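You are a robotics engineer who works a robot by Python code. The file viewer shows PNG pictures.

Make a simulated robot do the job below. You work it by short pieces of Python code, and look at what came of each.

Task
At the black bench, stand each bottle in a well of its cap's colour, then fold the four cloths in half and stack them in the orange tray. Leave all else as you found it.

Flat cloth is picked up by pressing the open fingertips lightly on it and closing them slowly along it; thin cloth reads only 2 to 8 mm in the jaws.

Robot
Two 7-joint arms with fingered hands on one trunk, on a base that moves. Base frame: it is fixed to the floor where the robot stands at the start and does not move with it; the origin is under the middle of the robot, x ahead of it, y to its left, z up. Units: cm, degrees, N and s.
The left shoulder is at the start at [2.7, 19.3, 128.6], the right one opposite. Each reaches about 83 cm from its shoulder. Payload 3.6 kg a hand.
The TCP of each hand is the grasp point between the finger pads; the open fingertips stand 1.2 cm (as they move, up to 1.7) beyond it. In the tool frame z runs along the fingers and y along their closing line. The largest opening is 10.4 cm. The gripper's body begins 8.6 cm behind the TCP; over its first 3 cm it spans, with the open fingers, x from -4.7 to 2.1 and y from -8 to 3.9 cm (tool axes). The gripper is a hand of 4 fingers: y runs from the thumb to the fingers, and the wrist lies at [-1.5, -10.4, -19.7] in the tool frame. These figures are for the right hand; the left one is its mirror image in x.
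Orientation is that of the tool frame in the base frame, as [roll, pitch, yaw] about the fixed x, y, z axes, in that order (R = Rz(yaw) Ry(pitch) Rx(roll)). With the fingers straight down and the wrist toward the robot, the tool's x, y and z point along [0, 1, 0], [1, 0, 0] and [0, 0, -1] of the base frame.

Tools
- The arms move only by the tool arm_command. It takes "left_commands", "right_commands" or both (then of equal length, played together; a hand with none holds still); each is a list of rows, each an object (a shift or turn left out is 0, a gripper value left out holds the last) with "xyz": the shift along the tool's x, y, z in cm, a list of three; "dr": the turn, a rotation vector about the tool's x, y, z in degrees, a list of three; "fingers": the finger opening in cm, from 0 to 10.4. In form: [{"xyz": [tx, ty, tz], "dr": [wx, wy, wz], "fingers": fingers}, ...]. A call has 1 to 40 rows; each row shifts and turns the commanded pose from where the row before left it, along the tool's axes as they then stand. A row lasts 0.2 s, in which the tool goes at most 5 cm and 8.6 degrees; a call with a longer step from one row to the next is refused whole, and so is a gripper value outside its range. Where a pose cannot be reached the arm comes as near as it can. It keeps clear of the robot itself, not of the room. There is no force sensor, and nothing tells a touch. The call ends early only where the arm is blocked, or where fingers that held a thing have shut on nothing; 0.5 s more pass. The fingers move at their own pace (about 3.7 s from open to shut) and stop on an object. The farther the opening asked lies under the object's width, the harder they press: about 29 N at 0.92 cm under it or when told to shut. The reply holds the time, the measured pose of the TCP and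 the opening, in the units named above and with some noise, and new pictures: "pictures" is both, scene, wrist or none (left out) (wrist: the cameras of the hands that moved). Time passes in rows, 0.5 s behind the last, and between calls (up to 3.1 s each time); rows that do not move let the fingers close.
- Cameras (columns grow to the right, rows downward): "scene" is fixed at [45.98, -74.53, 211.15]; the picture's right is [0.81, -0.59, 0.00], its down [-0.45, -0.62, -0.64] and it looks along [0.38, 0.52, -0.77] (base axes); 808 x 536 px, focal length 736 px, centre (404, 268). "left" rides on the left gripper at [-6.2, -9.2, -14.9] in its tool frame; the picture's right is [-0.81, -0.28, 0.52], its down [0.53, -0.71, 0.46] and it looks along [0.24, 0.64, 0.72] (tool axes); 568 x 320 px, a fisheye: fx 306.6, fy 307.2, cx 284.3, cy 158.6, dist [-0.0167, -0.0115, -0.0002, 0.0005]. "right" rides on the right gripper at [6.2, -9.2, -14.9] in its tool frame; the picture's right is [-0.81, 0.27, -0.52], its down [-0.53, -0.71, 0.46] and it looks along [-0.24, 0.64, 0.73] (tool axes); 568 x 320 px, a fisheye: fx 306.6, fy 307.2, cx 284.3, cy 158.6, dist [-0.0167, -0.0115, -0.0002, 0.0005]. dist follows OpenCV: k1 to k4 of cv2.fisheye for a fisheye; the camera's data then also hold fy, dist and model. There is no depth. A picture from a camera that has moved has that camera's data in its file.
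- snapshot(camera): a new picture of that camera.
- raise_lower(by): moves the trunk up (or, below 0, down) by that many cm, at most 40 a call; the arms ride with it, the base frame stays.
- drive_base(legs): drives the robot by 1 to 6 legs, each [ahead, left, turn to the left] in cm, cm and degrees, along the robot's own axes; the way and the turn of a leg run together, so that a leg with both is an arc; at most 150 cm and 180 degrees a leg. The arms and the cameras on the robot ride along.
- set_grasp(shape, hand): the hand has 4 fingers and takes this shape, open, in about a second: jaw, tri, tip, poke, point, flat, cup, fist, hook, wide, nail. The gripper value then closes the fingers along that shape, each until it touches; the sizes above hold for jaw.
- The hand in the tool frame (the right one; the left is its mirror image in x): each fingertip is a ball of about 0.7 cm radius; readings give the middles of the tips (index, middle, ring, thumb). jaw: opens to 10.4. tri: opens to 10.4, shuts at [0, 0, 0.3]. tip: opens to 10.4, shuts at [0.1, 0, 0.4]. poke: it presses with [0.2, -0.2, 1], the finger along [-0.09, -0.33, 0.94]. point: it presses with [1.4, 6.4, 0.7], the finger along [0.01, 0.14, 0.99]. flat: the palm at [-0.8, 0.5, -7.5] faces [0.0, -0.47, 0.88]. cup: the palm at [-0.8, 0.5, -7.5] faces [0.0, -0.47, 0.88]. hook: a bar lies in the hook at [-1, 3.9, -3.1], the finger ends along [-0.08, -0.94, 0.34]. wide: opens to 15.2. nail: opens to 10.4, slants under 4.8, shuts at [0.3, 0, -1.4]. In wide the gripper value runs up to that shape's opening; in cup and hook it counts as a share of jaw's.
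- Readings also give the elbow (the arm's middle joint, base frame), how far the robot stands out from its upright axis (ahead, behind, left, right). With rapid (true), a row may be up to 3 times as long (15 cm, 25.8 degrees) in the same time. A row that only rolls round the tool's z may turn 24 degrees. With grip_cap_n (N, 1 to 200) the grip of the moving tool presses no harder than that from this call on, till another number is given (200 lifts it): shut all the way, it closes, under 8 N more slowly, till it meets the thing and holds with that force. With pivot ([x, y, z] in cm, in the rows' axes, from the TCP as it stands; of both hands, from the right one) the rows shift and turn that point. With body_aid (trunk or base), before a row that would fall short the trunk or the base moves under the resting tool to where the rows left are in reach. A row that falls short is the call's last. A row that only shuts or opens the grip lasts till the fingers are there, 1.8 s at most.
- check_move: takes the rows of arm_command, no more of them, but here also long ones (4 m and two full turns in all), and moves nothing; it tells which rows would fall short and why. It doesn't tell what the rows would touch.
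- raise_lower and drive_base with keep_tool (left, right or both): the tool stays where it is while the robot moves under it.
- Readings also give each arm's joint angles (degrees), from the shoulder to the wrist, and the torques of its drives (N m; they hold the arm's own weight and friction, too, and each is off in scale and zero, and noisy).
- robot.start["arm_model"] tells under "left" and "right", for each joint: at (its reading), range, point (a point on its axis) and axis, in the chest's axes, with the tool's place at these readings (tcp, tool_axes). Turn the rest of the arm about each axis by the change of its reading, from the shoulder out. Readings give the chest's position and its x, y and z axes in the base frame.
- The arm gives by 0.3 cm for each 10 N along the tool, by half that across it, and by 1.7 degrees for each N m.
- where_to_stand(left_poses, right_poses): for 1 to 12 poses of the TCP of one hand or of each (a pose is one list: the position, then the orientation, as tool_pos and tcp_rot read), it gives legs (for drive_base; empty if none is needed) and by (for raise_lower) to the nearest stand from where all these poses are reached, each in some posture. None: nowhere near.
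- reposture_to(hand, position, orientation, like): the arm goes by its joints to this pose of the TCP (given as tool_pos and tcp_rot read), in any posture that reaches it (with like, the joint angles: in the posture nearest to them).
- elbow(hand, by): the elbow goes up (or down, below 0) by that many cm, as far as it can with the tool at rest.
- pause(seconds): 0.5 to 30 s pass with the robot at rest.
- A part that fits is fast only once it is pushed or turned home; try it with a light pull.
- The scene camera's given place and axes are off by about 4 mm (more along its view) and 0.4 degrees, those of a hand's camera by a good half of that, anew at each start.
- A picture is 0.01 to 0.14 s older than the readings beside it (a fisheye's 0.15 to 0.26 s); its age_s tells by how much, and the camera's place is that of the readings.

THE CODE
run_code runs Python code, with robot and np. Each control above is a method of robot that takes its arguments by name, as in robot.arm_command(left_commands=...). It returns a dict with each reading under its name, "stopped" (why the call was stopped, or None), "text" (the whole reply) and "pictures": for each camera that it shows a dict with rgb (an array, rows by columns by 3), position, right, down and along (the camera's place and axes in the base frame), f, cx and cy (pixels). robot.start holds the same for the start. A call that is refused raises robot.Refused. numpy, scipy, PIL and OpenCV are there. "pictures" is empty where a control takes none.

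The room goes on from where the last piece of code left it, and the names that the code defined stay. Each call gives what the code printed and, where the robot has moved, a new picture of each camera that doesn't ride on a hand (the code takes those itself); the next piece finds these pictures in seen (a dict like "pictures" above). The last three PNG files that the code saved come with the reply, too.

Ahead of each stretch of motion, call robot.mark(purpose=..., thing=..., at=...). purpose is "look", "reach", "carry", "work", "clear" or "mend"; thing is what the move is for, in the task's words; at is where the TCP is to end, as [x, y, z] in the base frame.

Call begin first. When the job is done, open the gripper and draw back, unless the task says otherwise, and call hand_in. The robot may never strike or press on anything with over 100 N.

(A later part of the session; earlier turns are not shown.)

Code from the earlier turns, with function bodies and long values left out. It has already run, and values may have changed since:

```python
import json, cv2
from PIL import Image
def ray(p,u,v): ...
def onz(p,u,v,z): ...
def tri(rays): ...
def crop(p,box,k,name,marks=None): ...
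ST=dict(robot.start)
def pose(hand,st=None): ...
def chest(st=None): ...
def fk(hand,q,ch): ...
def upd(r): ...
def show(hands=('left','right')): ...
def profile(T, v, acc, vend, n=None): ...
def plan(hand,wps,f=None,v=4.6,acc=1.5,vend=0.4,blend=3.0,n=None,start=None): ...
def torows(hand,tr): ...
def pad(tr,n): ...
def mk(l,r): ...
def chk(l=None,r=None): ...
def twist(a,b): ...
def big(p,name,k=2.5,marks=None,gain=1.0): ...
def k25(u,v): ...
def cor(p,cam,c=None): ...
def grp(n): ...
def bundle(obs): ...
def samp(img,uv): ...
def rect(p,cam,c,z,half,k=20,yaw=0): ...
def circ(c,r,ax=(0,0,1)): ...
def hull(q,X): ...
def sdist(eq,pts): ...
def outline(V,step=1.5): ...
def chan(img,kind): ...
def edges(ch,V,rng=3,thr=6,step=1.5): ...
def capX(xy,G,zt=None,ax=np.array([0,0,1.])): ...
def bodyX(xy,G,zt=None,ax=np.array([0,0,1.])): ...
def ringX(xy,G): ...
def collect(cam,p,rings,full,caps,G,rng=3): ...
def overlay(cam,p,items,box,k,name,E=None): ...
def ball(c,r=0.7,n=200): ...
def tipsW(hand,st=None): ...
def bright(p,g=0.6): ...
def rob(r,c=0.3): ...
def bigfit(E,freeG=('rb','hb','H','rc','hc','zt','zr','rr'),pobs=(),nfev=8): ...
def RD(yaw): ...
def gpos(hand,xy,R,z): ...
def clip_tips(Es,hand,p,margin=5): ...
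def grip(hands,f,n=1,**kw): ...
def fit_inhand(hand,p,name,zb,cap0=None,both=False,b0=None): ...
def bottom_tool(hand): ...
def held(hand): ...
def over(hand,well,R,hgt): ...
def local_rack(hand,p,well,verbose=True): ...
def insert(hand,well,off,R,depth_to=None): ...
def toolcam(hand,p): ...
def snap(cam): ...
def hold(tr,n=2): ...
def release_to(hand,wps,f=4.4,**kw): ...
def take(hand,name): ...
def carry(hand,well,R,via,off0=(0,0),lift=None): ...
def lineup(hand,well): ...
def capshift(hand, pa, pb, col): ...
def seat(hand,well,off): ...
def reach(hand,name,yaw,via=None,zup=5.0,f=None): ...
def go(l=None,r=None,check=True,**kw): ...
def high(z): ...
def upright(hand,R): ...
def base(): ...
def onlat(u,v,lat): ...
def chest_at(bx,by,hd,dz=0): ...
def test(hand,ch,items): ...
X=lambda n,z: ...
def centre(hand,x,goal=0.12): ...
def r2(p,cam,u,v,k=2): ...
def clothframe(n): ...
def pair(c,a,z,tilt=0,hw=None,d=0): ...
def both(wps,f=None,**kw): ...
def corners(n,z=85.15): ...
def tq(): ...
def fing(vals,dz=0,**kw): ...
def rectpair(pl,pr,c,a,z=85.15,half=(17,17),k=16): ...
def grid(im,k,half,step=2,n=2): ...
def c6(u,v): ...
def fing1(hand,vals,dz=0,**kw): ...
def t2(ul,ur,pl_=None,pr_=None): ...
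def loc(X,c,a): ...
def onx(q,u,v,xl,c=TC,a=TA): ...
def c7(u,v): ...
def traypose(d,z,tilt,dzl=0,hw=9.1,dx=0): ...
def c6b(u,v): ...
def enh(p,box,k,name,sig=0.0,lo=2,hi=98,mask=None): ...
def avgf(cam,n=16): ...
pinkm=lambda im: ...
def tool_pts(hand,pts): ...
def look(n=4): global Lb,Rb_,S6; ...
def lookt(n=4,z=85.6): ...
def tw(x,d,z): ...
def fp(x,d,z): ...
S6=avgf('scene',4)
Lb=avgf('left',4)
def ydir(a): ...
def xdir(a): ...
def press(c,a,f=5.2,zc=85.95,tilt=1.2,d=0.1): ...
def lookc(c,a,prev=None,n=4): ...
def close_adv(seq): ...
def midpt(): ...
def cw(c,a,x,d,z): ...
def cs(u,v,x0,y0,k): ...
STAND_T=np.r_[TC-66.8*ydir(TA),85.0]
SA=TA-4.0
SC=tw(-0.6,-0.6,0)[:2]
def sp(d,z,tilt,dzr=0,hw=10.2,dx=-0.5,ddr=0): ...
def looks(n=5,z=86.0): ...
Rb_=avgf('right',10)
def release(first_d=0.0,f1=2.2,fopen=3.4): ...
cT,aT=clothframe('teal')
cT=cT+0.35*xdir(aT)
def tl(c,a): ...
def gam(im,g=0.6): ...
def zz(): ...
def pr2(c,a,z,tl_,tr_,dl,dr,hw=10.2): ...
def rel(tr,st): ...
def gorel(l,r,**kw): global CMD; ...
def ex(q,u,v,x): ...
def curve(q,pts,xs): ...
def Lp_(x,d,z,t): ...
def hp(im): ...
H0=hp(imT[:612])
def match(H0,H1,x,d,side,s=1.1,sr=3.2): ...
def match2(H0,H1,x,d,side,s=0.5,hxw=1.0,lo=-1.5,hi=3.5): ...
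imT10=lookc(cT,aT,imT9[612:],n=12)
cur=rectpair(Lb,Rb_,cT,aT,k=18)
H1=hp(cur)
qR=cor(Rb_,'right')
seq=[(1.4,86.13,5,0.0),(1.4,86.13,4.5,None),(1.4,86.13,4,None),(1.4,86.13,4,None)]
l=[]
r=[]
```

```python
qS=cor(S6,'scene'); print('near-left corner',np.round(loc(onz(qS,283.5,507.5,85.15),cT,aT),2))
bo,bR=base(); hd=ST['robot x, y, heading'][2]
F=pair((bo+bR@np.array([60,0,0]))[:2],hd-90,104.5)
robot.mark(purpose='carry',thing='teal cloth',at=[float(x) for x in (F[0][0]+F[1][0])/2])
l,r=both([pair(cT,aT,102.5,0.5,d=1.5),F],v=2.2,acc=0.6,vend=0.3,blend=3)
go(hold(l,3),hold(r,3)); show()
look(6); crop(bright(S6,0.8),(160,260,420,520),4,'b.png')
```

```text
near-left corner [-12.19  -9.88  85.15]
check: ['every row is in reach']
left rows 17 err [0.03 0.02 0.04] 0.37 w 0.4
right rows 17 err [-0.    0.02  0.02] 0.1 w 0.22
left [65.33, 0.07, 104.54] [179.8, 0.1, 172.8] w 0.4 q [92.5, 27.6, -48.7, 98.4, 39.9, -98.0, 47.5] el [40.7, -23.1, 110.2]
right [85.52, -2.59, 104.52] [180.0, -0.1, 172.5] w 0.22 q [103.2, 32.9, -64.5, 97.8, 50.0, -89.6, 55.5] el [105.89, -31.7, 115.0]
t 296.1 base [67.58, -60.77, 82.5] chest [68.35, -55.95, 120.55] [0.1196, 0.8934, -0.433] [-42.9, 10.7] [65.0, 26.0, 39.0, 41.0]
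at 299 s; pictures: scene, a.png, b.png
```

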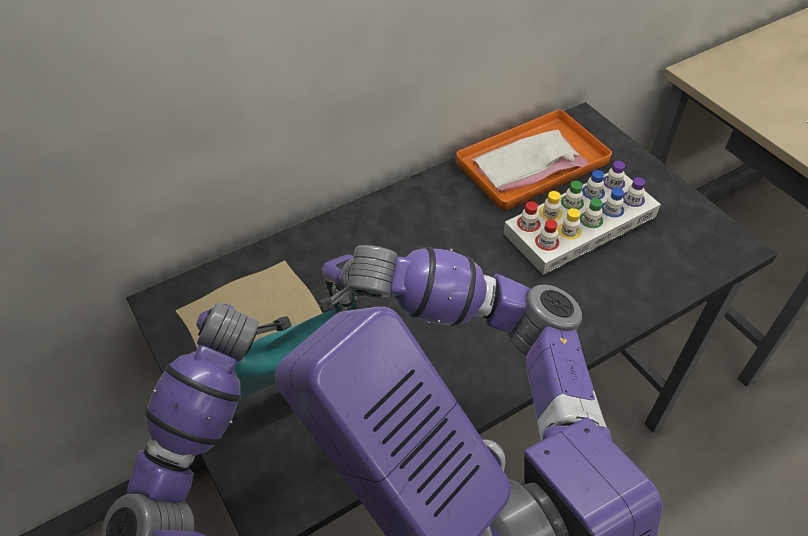

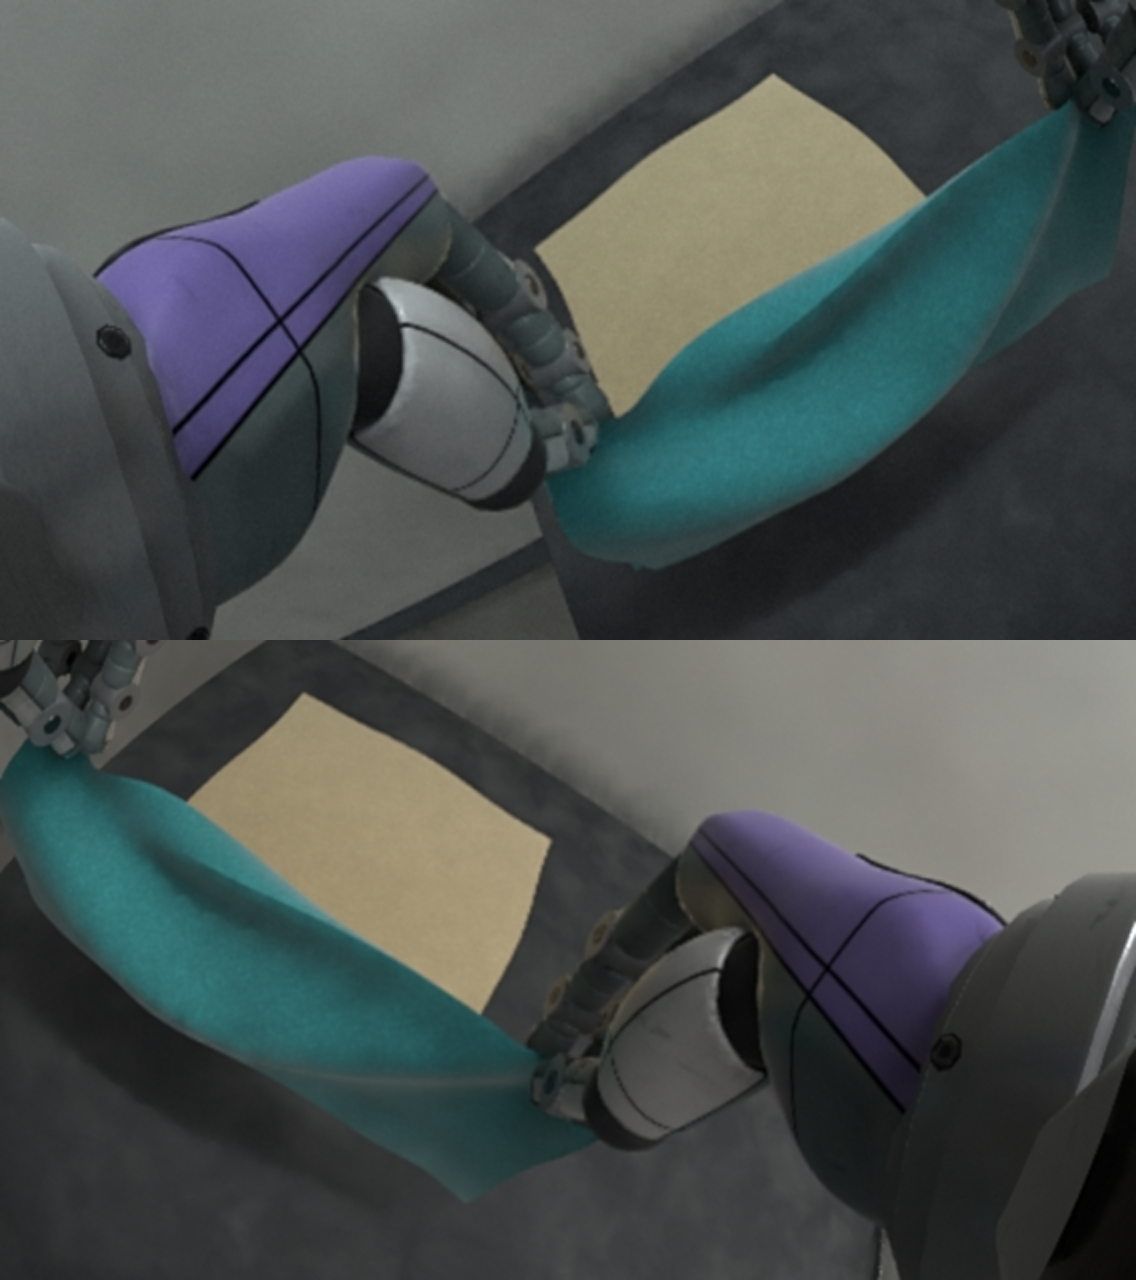

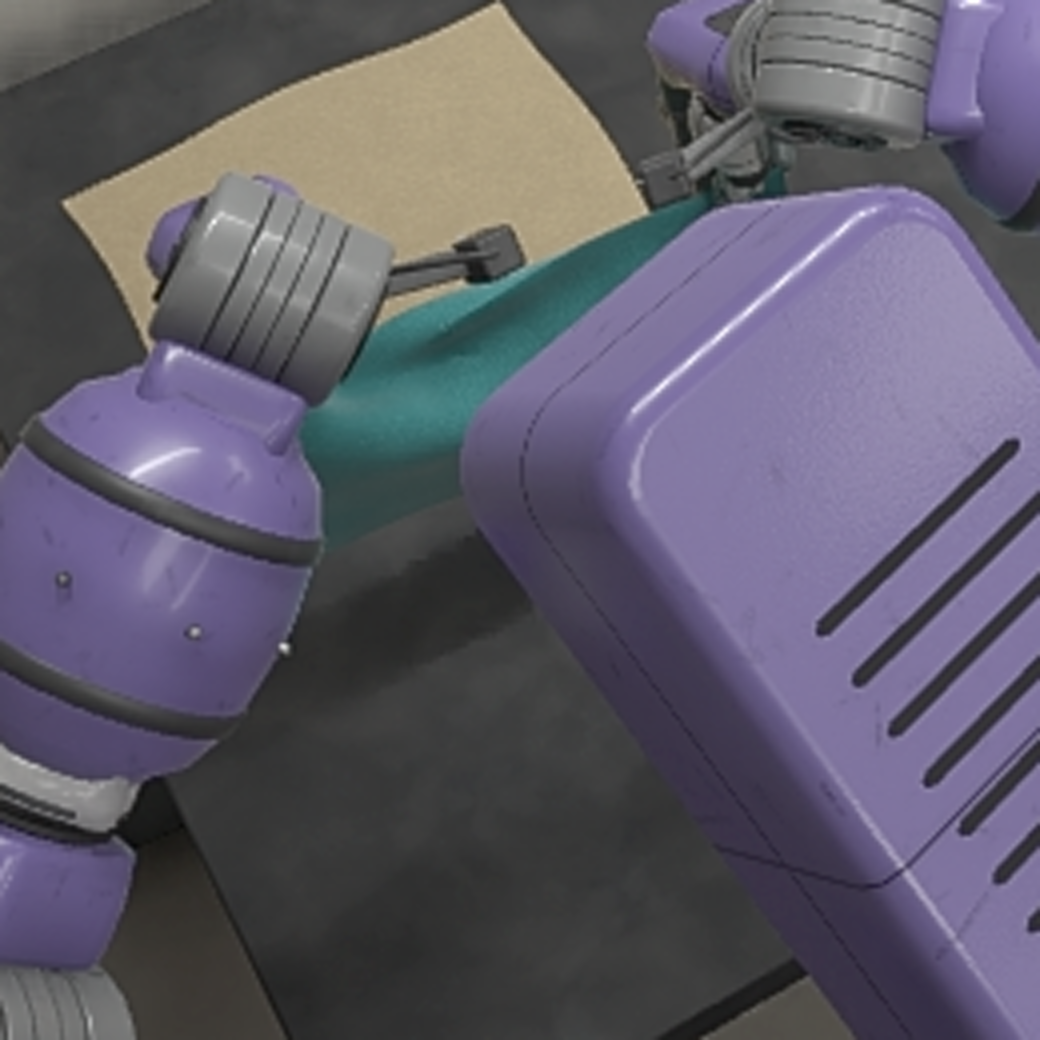

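```python
cur=ST['robot x, y, heading']; via=[116,-44.8,85.2]
legs=[twist(cur,via),twist(via,STAND_T)]; print(legs)
robot.mark(purpose='carry',thing='teal cloth',at=[float(x) for x in np.r_[np.array(STAND_T[:2])+60*ydir(-5),104.5]])
o=upd(robot.drive_base(legs=legs)); print(o['stopped']); show(); 
looks()
print(SC,SA,[np.round(loc(pose(h)[0],SC,SA),2) for h in('left','right')])
```

```text
[[21.067358777828254, -46.43473705248935, 2.700000000000003], [1.1187575146388327, -34.65912196537697, -0.20000000000000284]]
None
left [146.16, 13.79, 104.53] [179.8, 0.1, 175.5] w 0.4 q [92.5, 27.6, -48.7, 98.4, 39.9, -98.0, 47.5] el [122.7, -10.5, 110.2]
right [166.47, 12.07, 104.52] [-180.0, -0.1, 175.2] w 0.22 q [103.2, 32.9, -64.5, 97.9, 50.0, -89.6, 55.5] el [188.19, -16.0, 115.0]
t 307.3 base [151.57, -46.4, 85.0] chest [151.8, -42.02, 120.55] [0.0779, 0.898, -0.433] [-42.9, 10.8] [65.0, 26.0, 39.0, 41.0]
[155.8   19.35] -9.0 [array([ -8.65,  -7.  , 104.53]), array([ 11.68,  -5.53, 104.52])]
at 310 s; pictures: scene, a.png, b.png, c.png
```

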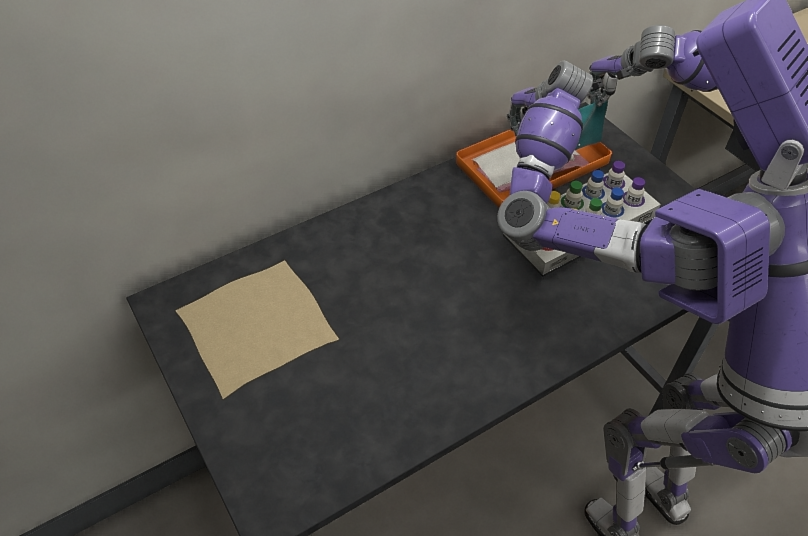

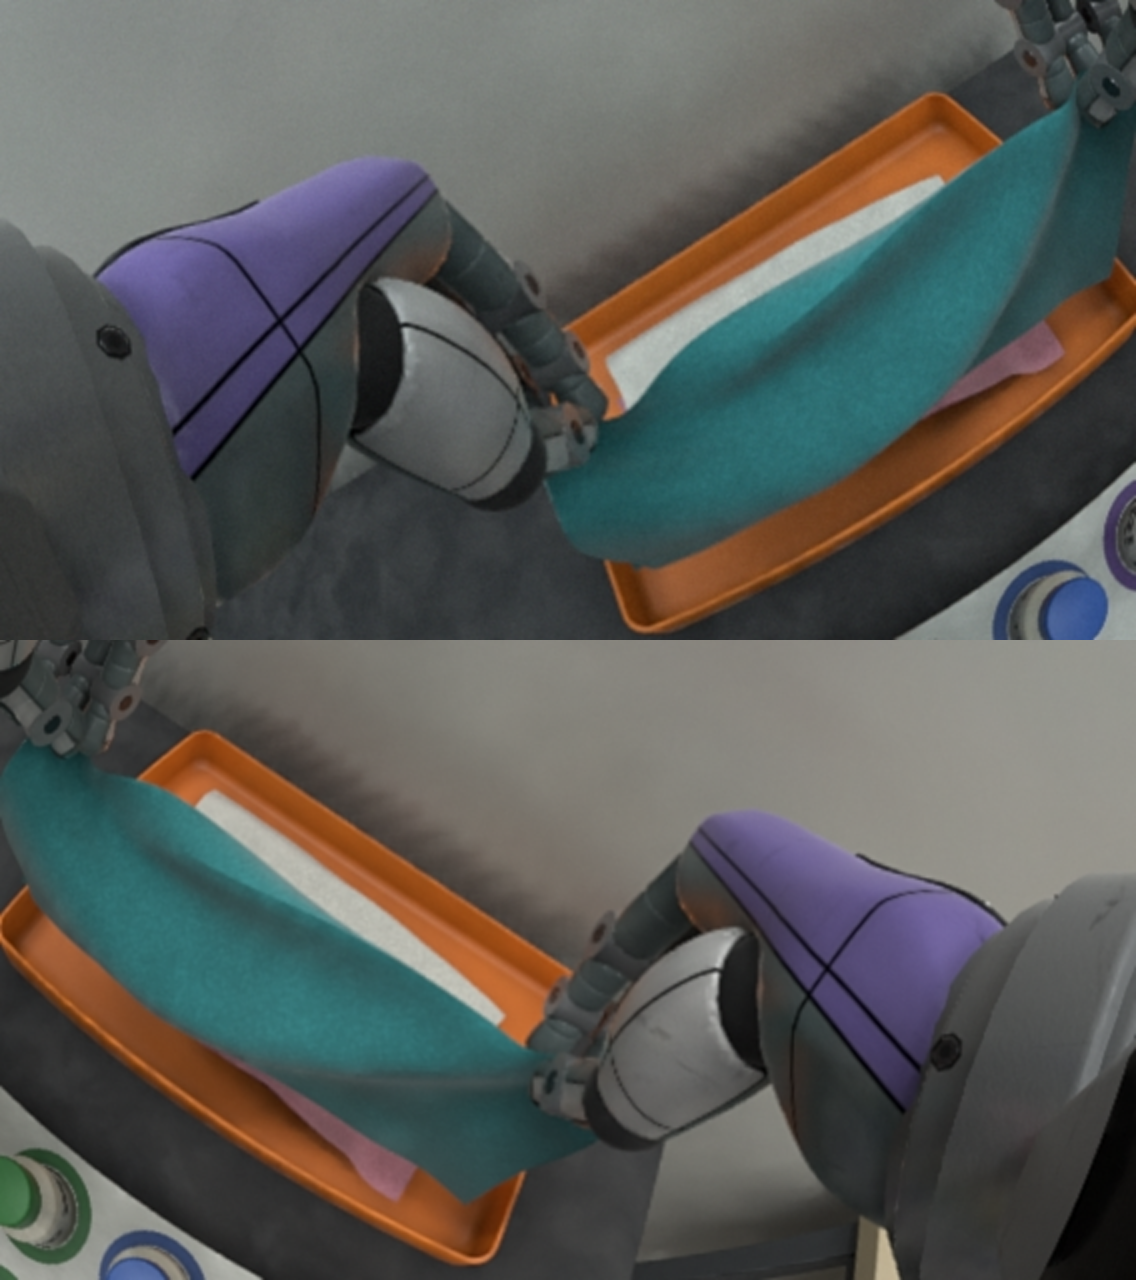

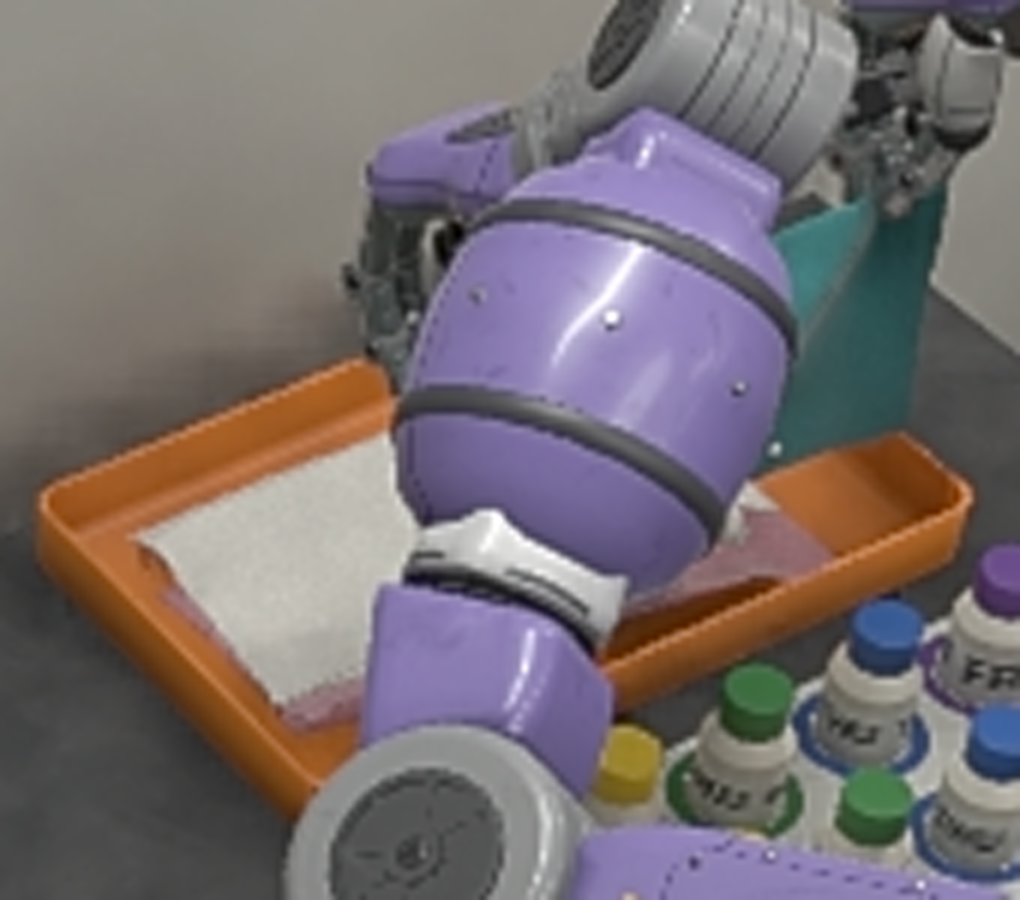

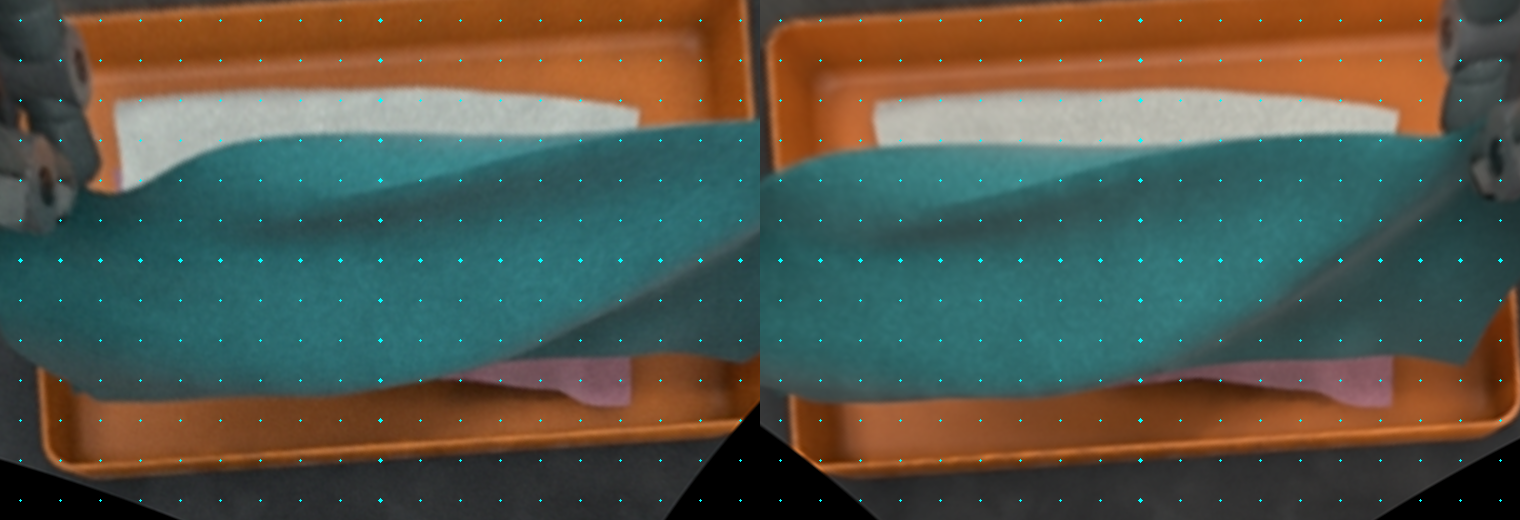

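```python
look(10)
X,e=t2((1112,272),(470,1202-640)); print('near right',np.round(loc(X,SC,SA),2),e)
qS=cor(S6,'scene'); u,v=450+905/6,70+432/6
X,e=tri([ray(qS,u-.5,v-.5),r2(Rb_,'right',470,562),r2(Lb,'left',1112,272)]); print(np.round(loc(X,SC,SA),2),e)
a=gam(cv2.resize(Lb['rgb'][220:300,260:380],None,fx=8,fy=8,interpolation=cv2.INTER_CUBIC)); b=gam(cv2.resize(Rb_['rgb'][80:160,0:120],None,fx=8,fy=8,interpolation=cv2.INTER_CUBIC))
Image.fromarray(np.vstack([a,b])).save('b.png')
ch=chest()
for hd,i in(('left',0),('right',1)):
    test(hd,ch,[(str((d,z,t)),*sp(d,z,t,hw=10.4)[i]) for d,z,t in[(7,104,0),(7,100,0),(8,98,5),(6,98,0),(-5,88,0)]])
```

```text
near right [14.39 -7.16 92.78] [0.05, 0.05]
[14.61 -6.95 92.14] [0.12, 0.05, 0.16]
  left (7, 104, 0) z=104 err=0.01 q=[106  12 -49  46  42 -74  20] elbow=[131.  -7. 116.]
  left (7, 100, 0) z=100 err=0.00 q=[101  12 -50  47  41 -70  21] elbow=[131.  -8. 114.]
  left (8, 98, 5) z=98 err=0.00 q=[ 98  14 -51  50  37 -64  24] elbow=[130.  -8. 112.]
  left (6, 98, 0) z=98 err=0.00 q=[ 98  14 -51  52  40 -71  24] elbow=[130.  -8. 112.]
  left (-5, 88, 0) z=88 err=0.00 q=[ 76  30 -52  89  32 -74  40] elbow=[121. -15. 103.]
  right (7, 104, 0) z=104 err=0.00 q=[110  14 -66  53  48 -75  40] elbow=[179. -11. 118.]
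  right (7, 100, 0) z=100 err=0.00 q=[106  14 -68  53  46 -72  42] elbow=[179. -12. 116.]
  right (8, 98, 5) z=98 err=0.00 q=[103  15 -69  56  41 -66  46] elbow=[179. -12. 114.]
  right (6, 98, 0) z=98 err=0.00 q=[104  16 -68  58  45 -71  44] elbow=[180. -12. 114.]
  right (-5, 88, 0) z=88 err=0.00 q=[ 88  29 -72  91  33 -76  65] elbow=[186. -17. 107.]
at 318 s; pictures: a.png, b.png
```

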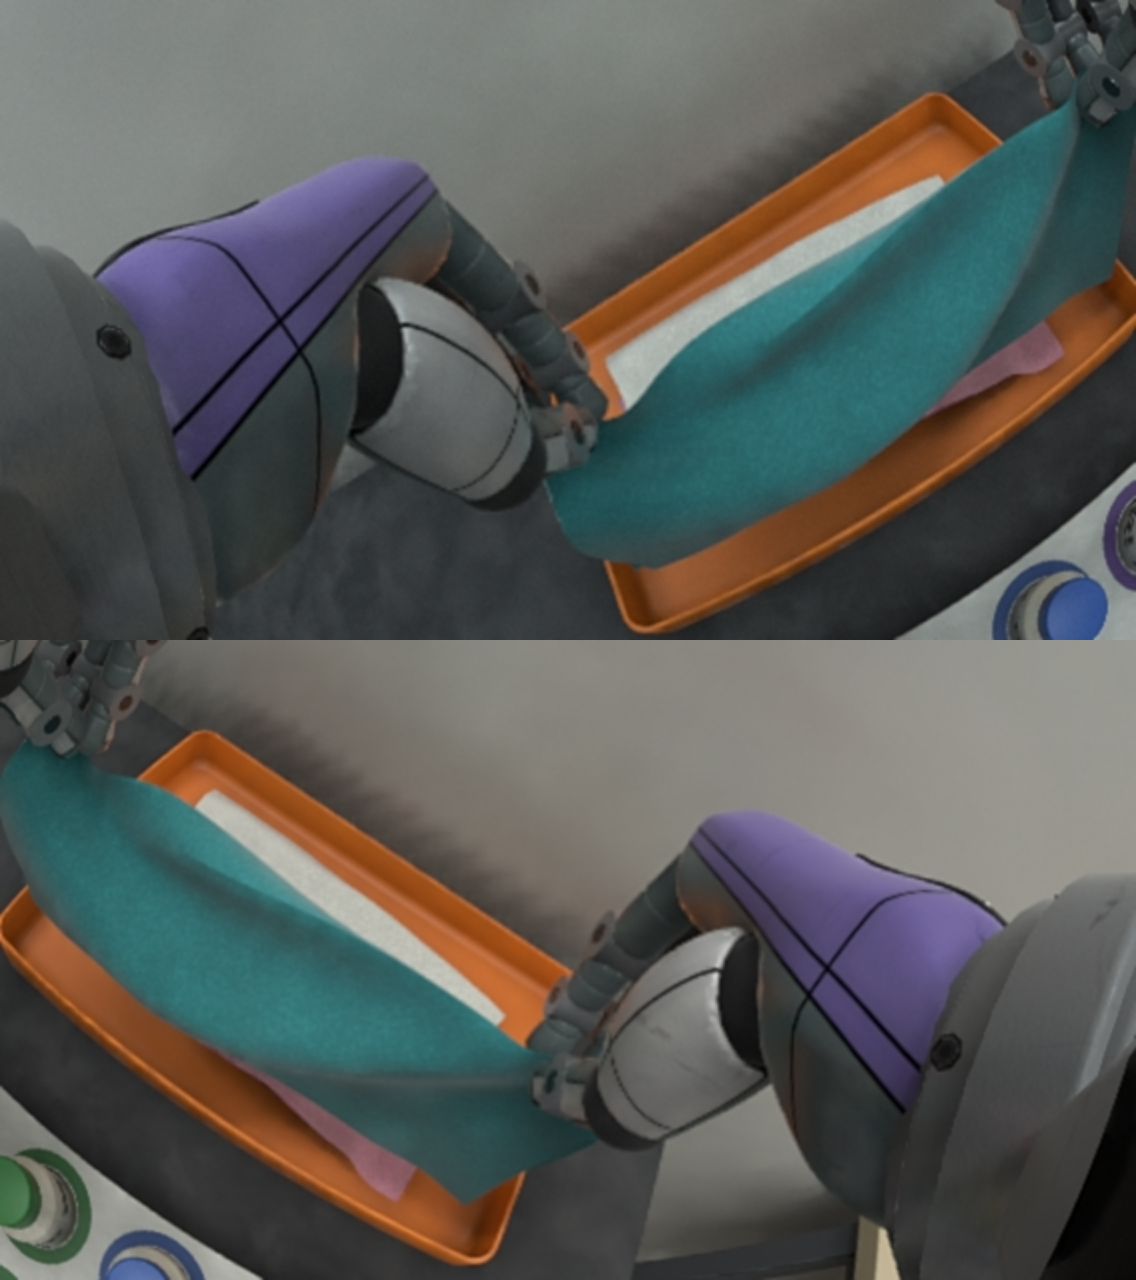

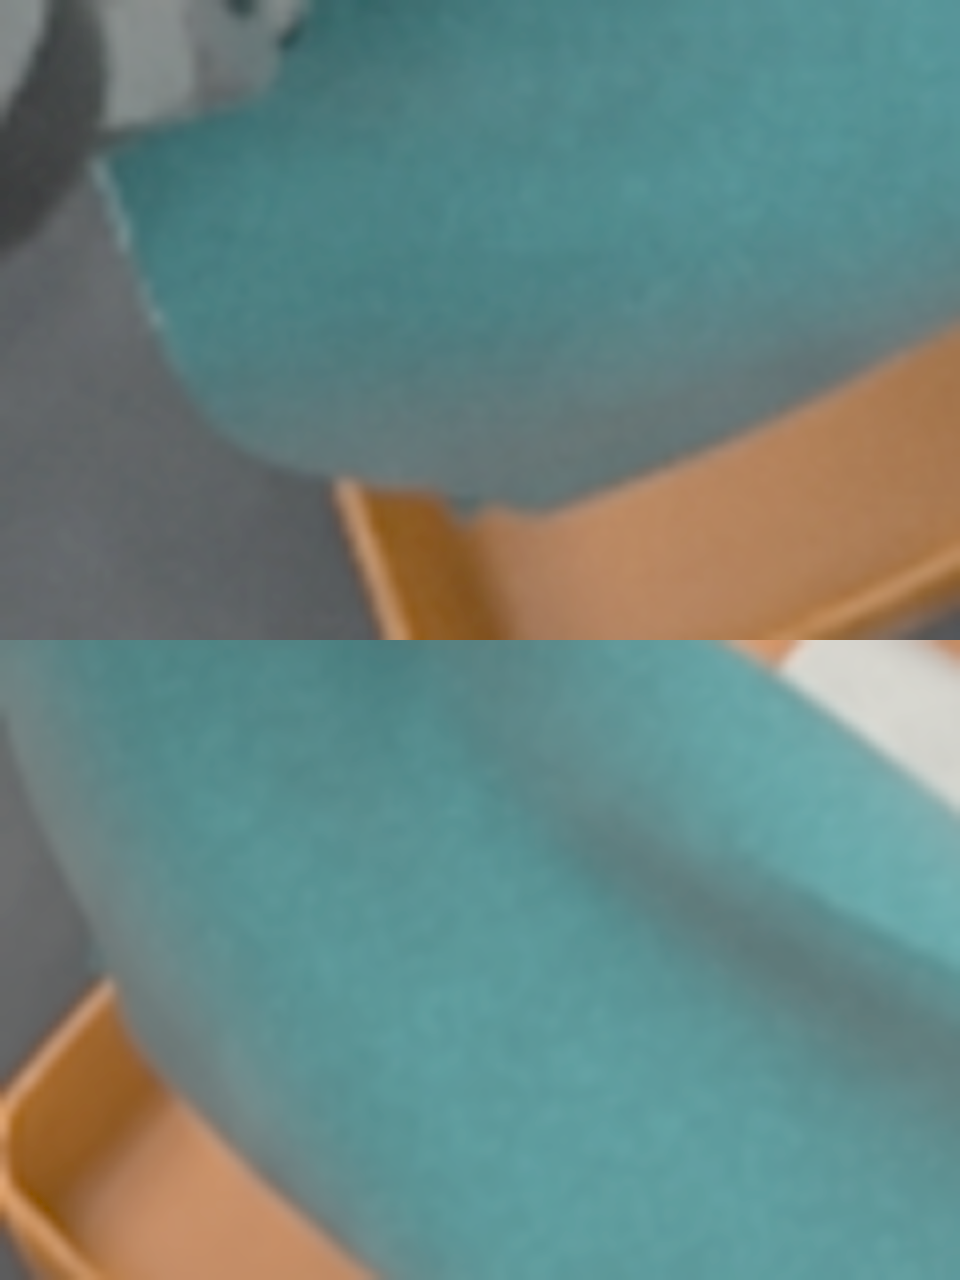

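```python
robot.mark(purpose='carry',thing='teal cloth',at=[float(x) for x in cw(SC,SA,-0.2,7.6,99.6)])
l,r=both([sp(7.6,103.0,0,hw=10.38,dx=-0.2),sp(7.6,99.8,0,hw=10.4,dx=-0.2)],v=2.0,acc=0.5,vend=0.3,blend=3)
go(hold(l,4),hold(r,4)); show(); looks(6)
```

```text
check: ['every row is in reach']
left rows 17 err [0.1  0.01 0.02] 0.3 w 0.4
right rows 17 err [0.06 0.02 0.04] 0.25 w 0.2
left [146.62, 28.53, 99.82] [-179.9, -0.2, 171.2] w 0.4 q [102.3, 9.8, -49.2, 42.4, 39.5, -69.1, 19.8] el [132.4, -7.7, 114.4]
right [167.12, 25.29, 99.84] [-179.8, -0.1, 171.1] w 0.2 q [105.6, 12.7, -65.1, 50.1, 45.2, -71.0, 38.9] el [178.1, -11.6, 115.5]
t 321.6 base [151.59, -46.4, 85.0] chest [151.88, -42.03, 120.55] [0.0777, 0.898, -0.433] [-42.9, 10.8] [80.0, 26.0, 30.0, 31.0]
at 325 s; pictures: scene, a.png, b.png, c.png
```

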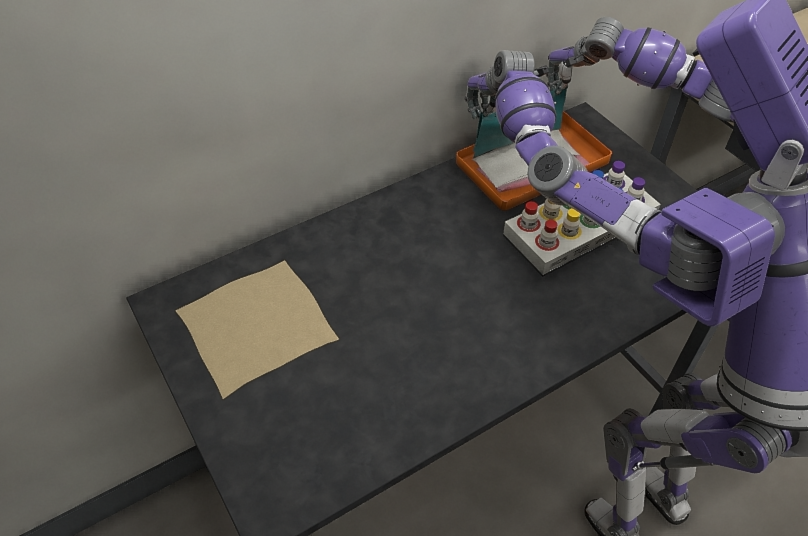

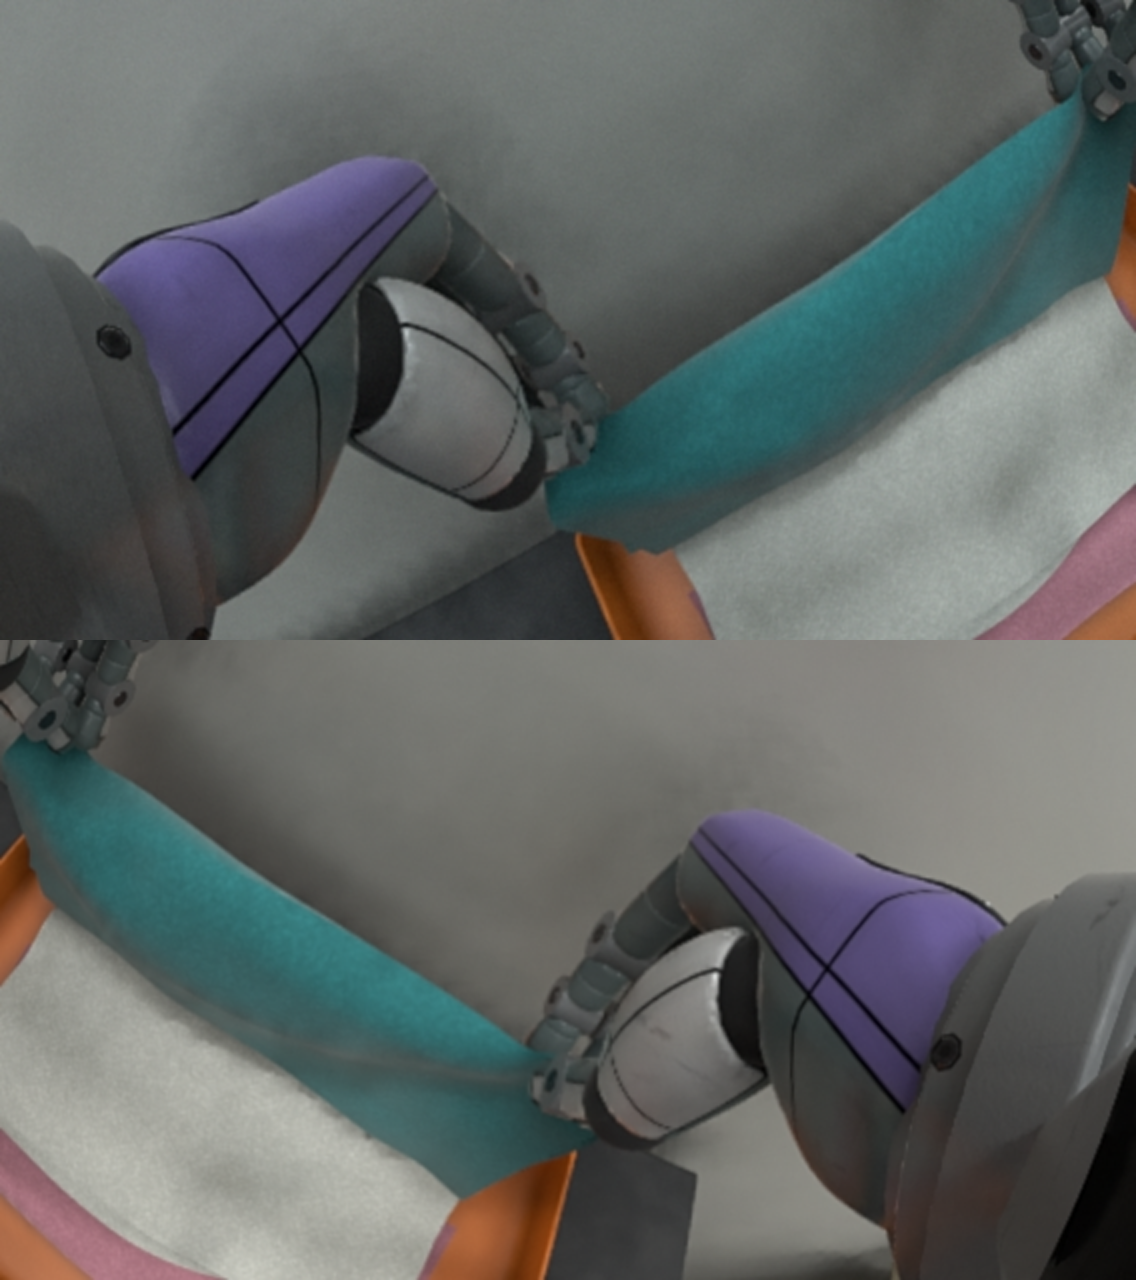

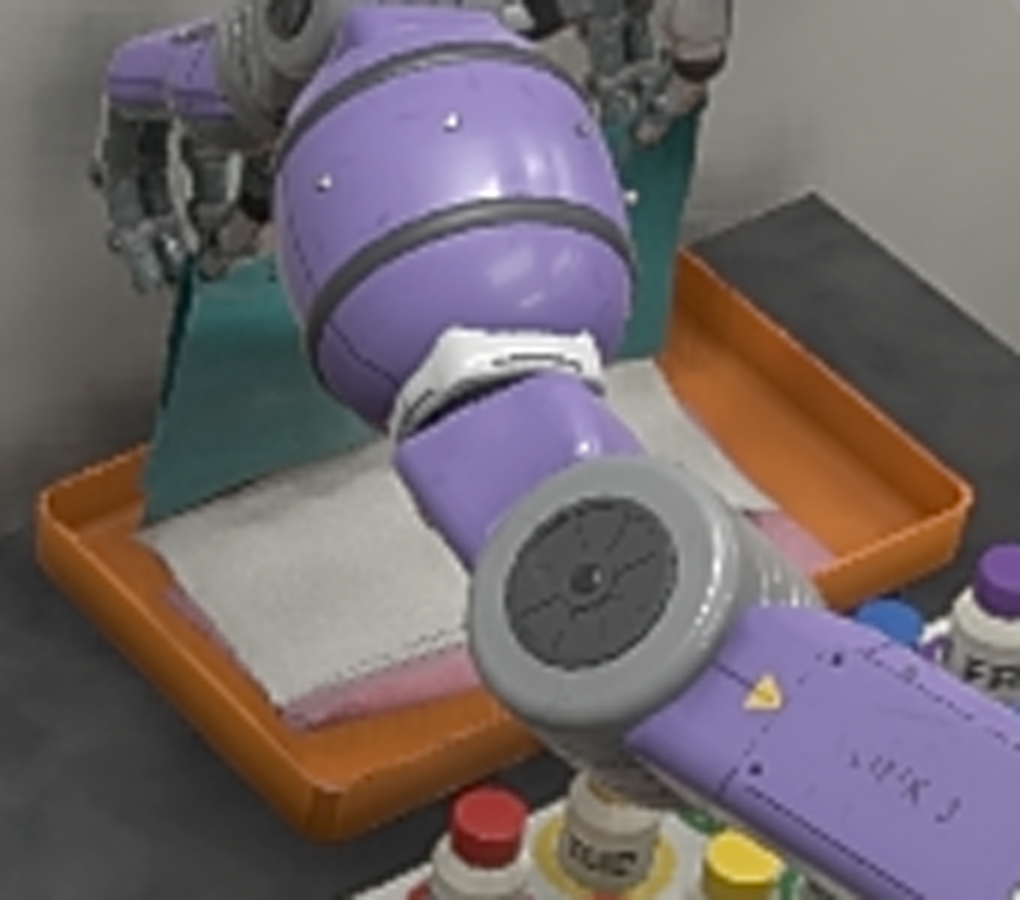

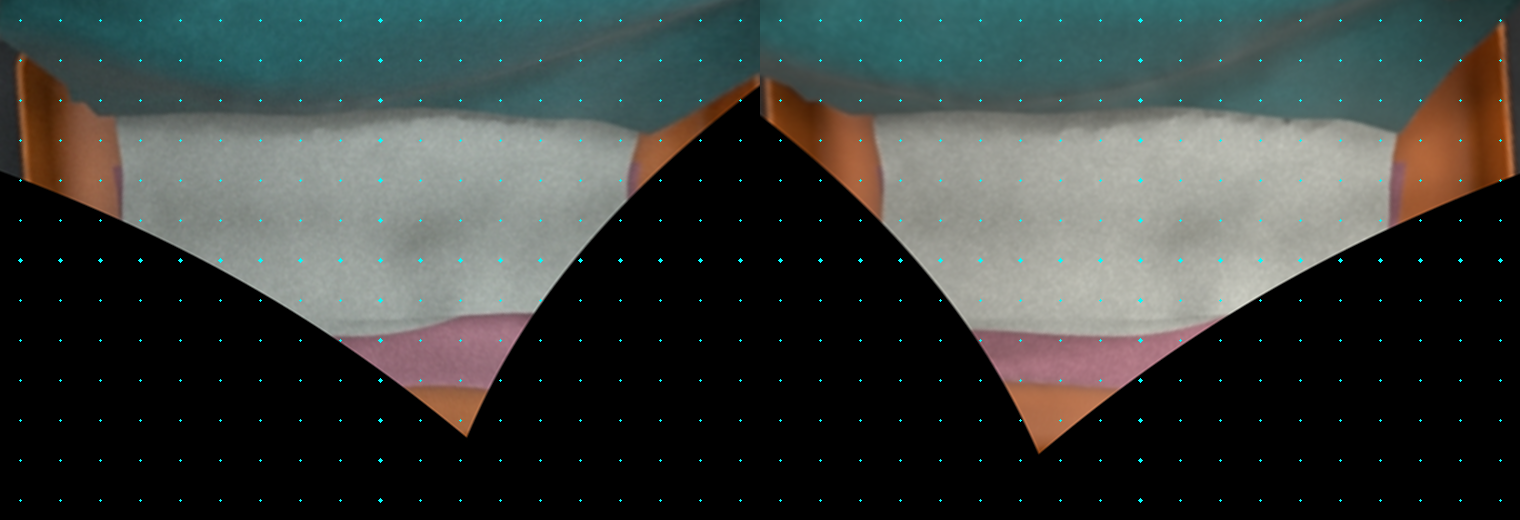

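```python
for n,a,b in[('NR',(1108,275),(460,557)),('NL',(657,552),(47,262)),('FL',(630,550),(30,228))]:
    X,e=t2(a,b); print(n,np.round(loc(X,SC,SA),2),e)
qS=cor(S6,'scene')
X,e=tri([ray(qS,450+140/6-.5,70+527/6-.5),r2(Lb,'left',657,552),r2(Rb_,'right',47,262)]); print(np.round(loc(X,SC,SA),2),e)
a=gam(cv2.resize(Lb['rgb'][240:300,265:365],None,fx=8,fy=8,interpolation=cv2.INTER_CUBIC)); b=gam(cv2.resize(Rb_['rgb'][90:150,0:100],None,fx=8,fy=8,interpolation=cv2.INTER_CUBIC))
c=gam(cv2.resize(S6['rgb'][110:170,455:555],None,fx=8,fy=8,interpolation=cv2.INTER_CUBIC))
Image.fromarray(np.vstack([a,b,c])).save('b.png')
```

```text
NR [12.45  5.95 87.34] [0.09, 0.09]
NL [-14.05   7.24  85.87] [0.11, 0.11]
FL [-13.9    6.73  89.68] [0.09, 0.09]
[-13.36   6.83  87.39] [0.12, 0.18, 0.26]
at 325 s; pictures: b.png
```

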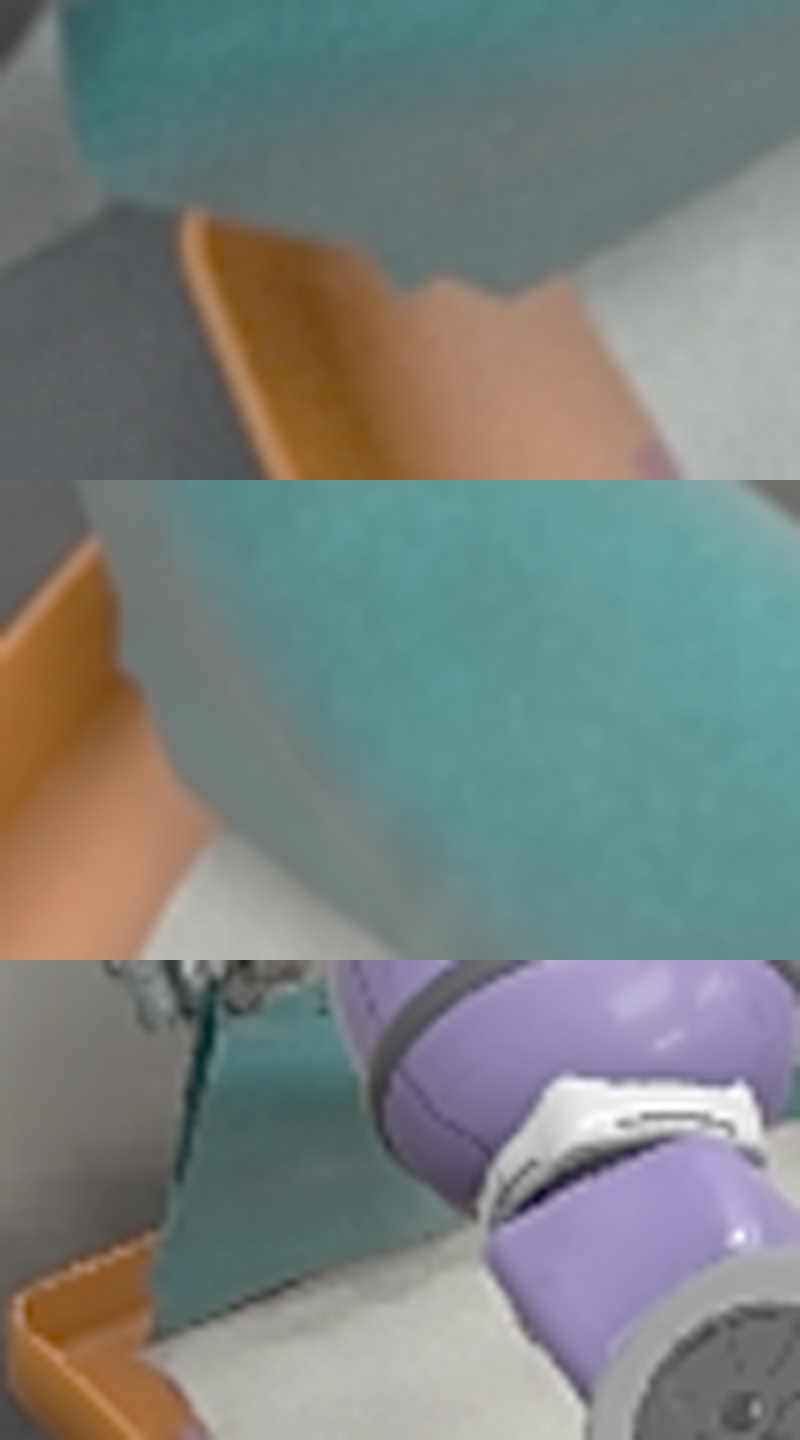

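```python
robot.mark(purpose='work',thing='teal cloth',at=[float(x) for x in cw(SC,SA,-0.2,-3.6,89.0)])
PL=[(7.4,98.7,0),(6.3,97.7,0),(3.4,95.8,1),(1.2,93.8,2),(-0.9,91.7,3),(-2.6,89.6,4)]
PR=[(7.7,98.7,0),(6.2,98.1,0),(3.1,96.6,1),(0.7,94.4,2),(-1.6,92.1,3),(-3.4,89.9,4)]
W=[(sp(*a,hw=10.4,dx=-0.2)[0],sp(*b,hw=10.4,dx=-0.2)[1]) for a,b in zip(PL,PR)]
l,r=both(W,v=1.2,acc=0.4,vend=0.3,blend=1.0)
go(hold(l,3),hold(r,3)); show(); looks(6,z=86.8)
```

```text
check: ['every row is in reach']
left rows 19 err [ 0.01  0.02 -0.03] 0.25 w 0.4
right rows 19 err [-0.02 -0.03 -0.05] 0.36 w 0.2
left [144.93, 18.46, 89.57] [176.1, 0.1, 170.8] w 0.4 q [78.0, 28.4, -52.1, 86.2, 30.0, -70.5, 40.1] el [122.1, -13.9, 103.7]
right [165.32, 14.37, 89.85] [175.7, 0.2, 171.0] w 0.2 q [89.1, 29.3, -72.4, 91.5, 30.1, -75.3, 65.4] el [186.2, -17.1, 107.8]
t 329.0 base [151.59, -46.4, 85.0] chest [151.87, -42.05, 120.6] [0.0778, 0.8984, -0.4322] [-42.9, 10.8] [69.0, 26.0, 40.0, 39.0]
at 332 s; pictures: scene, a.png, b.png, c.png
```

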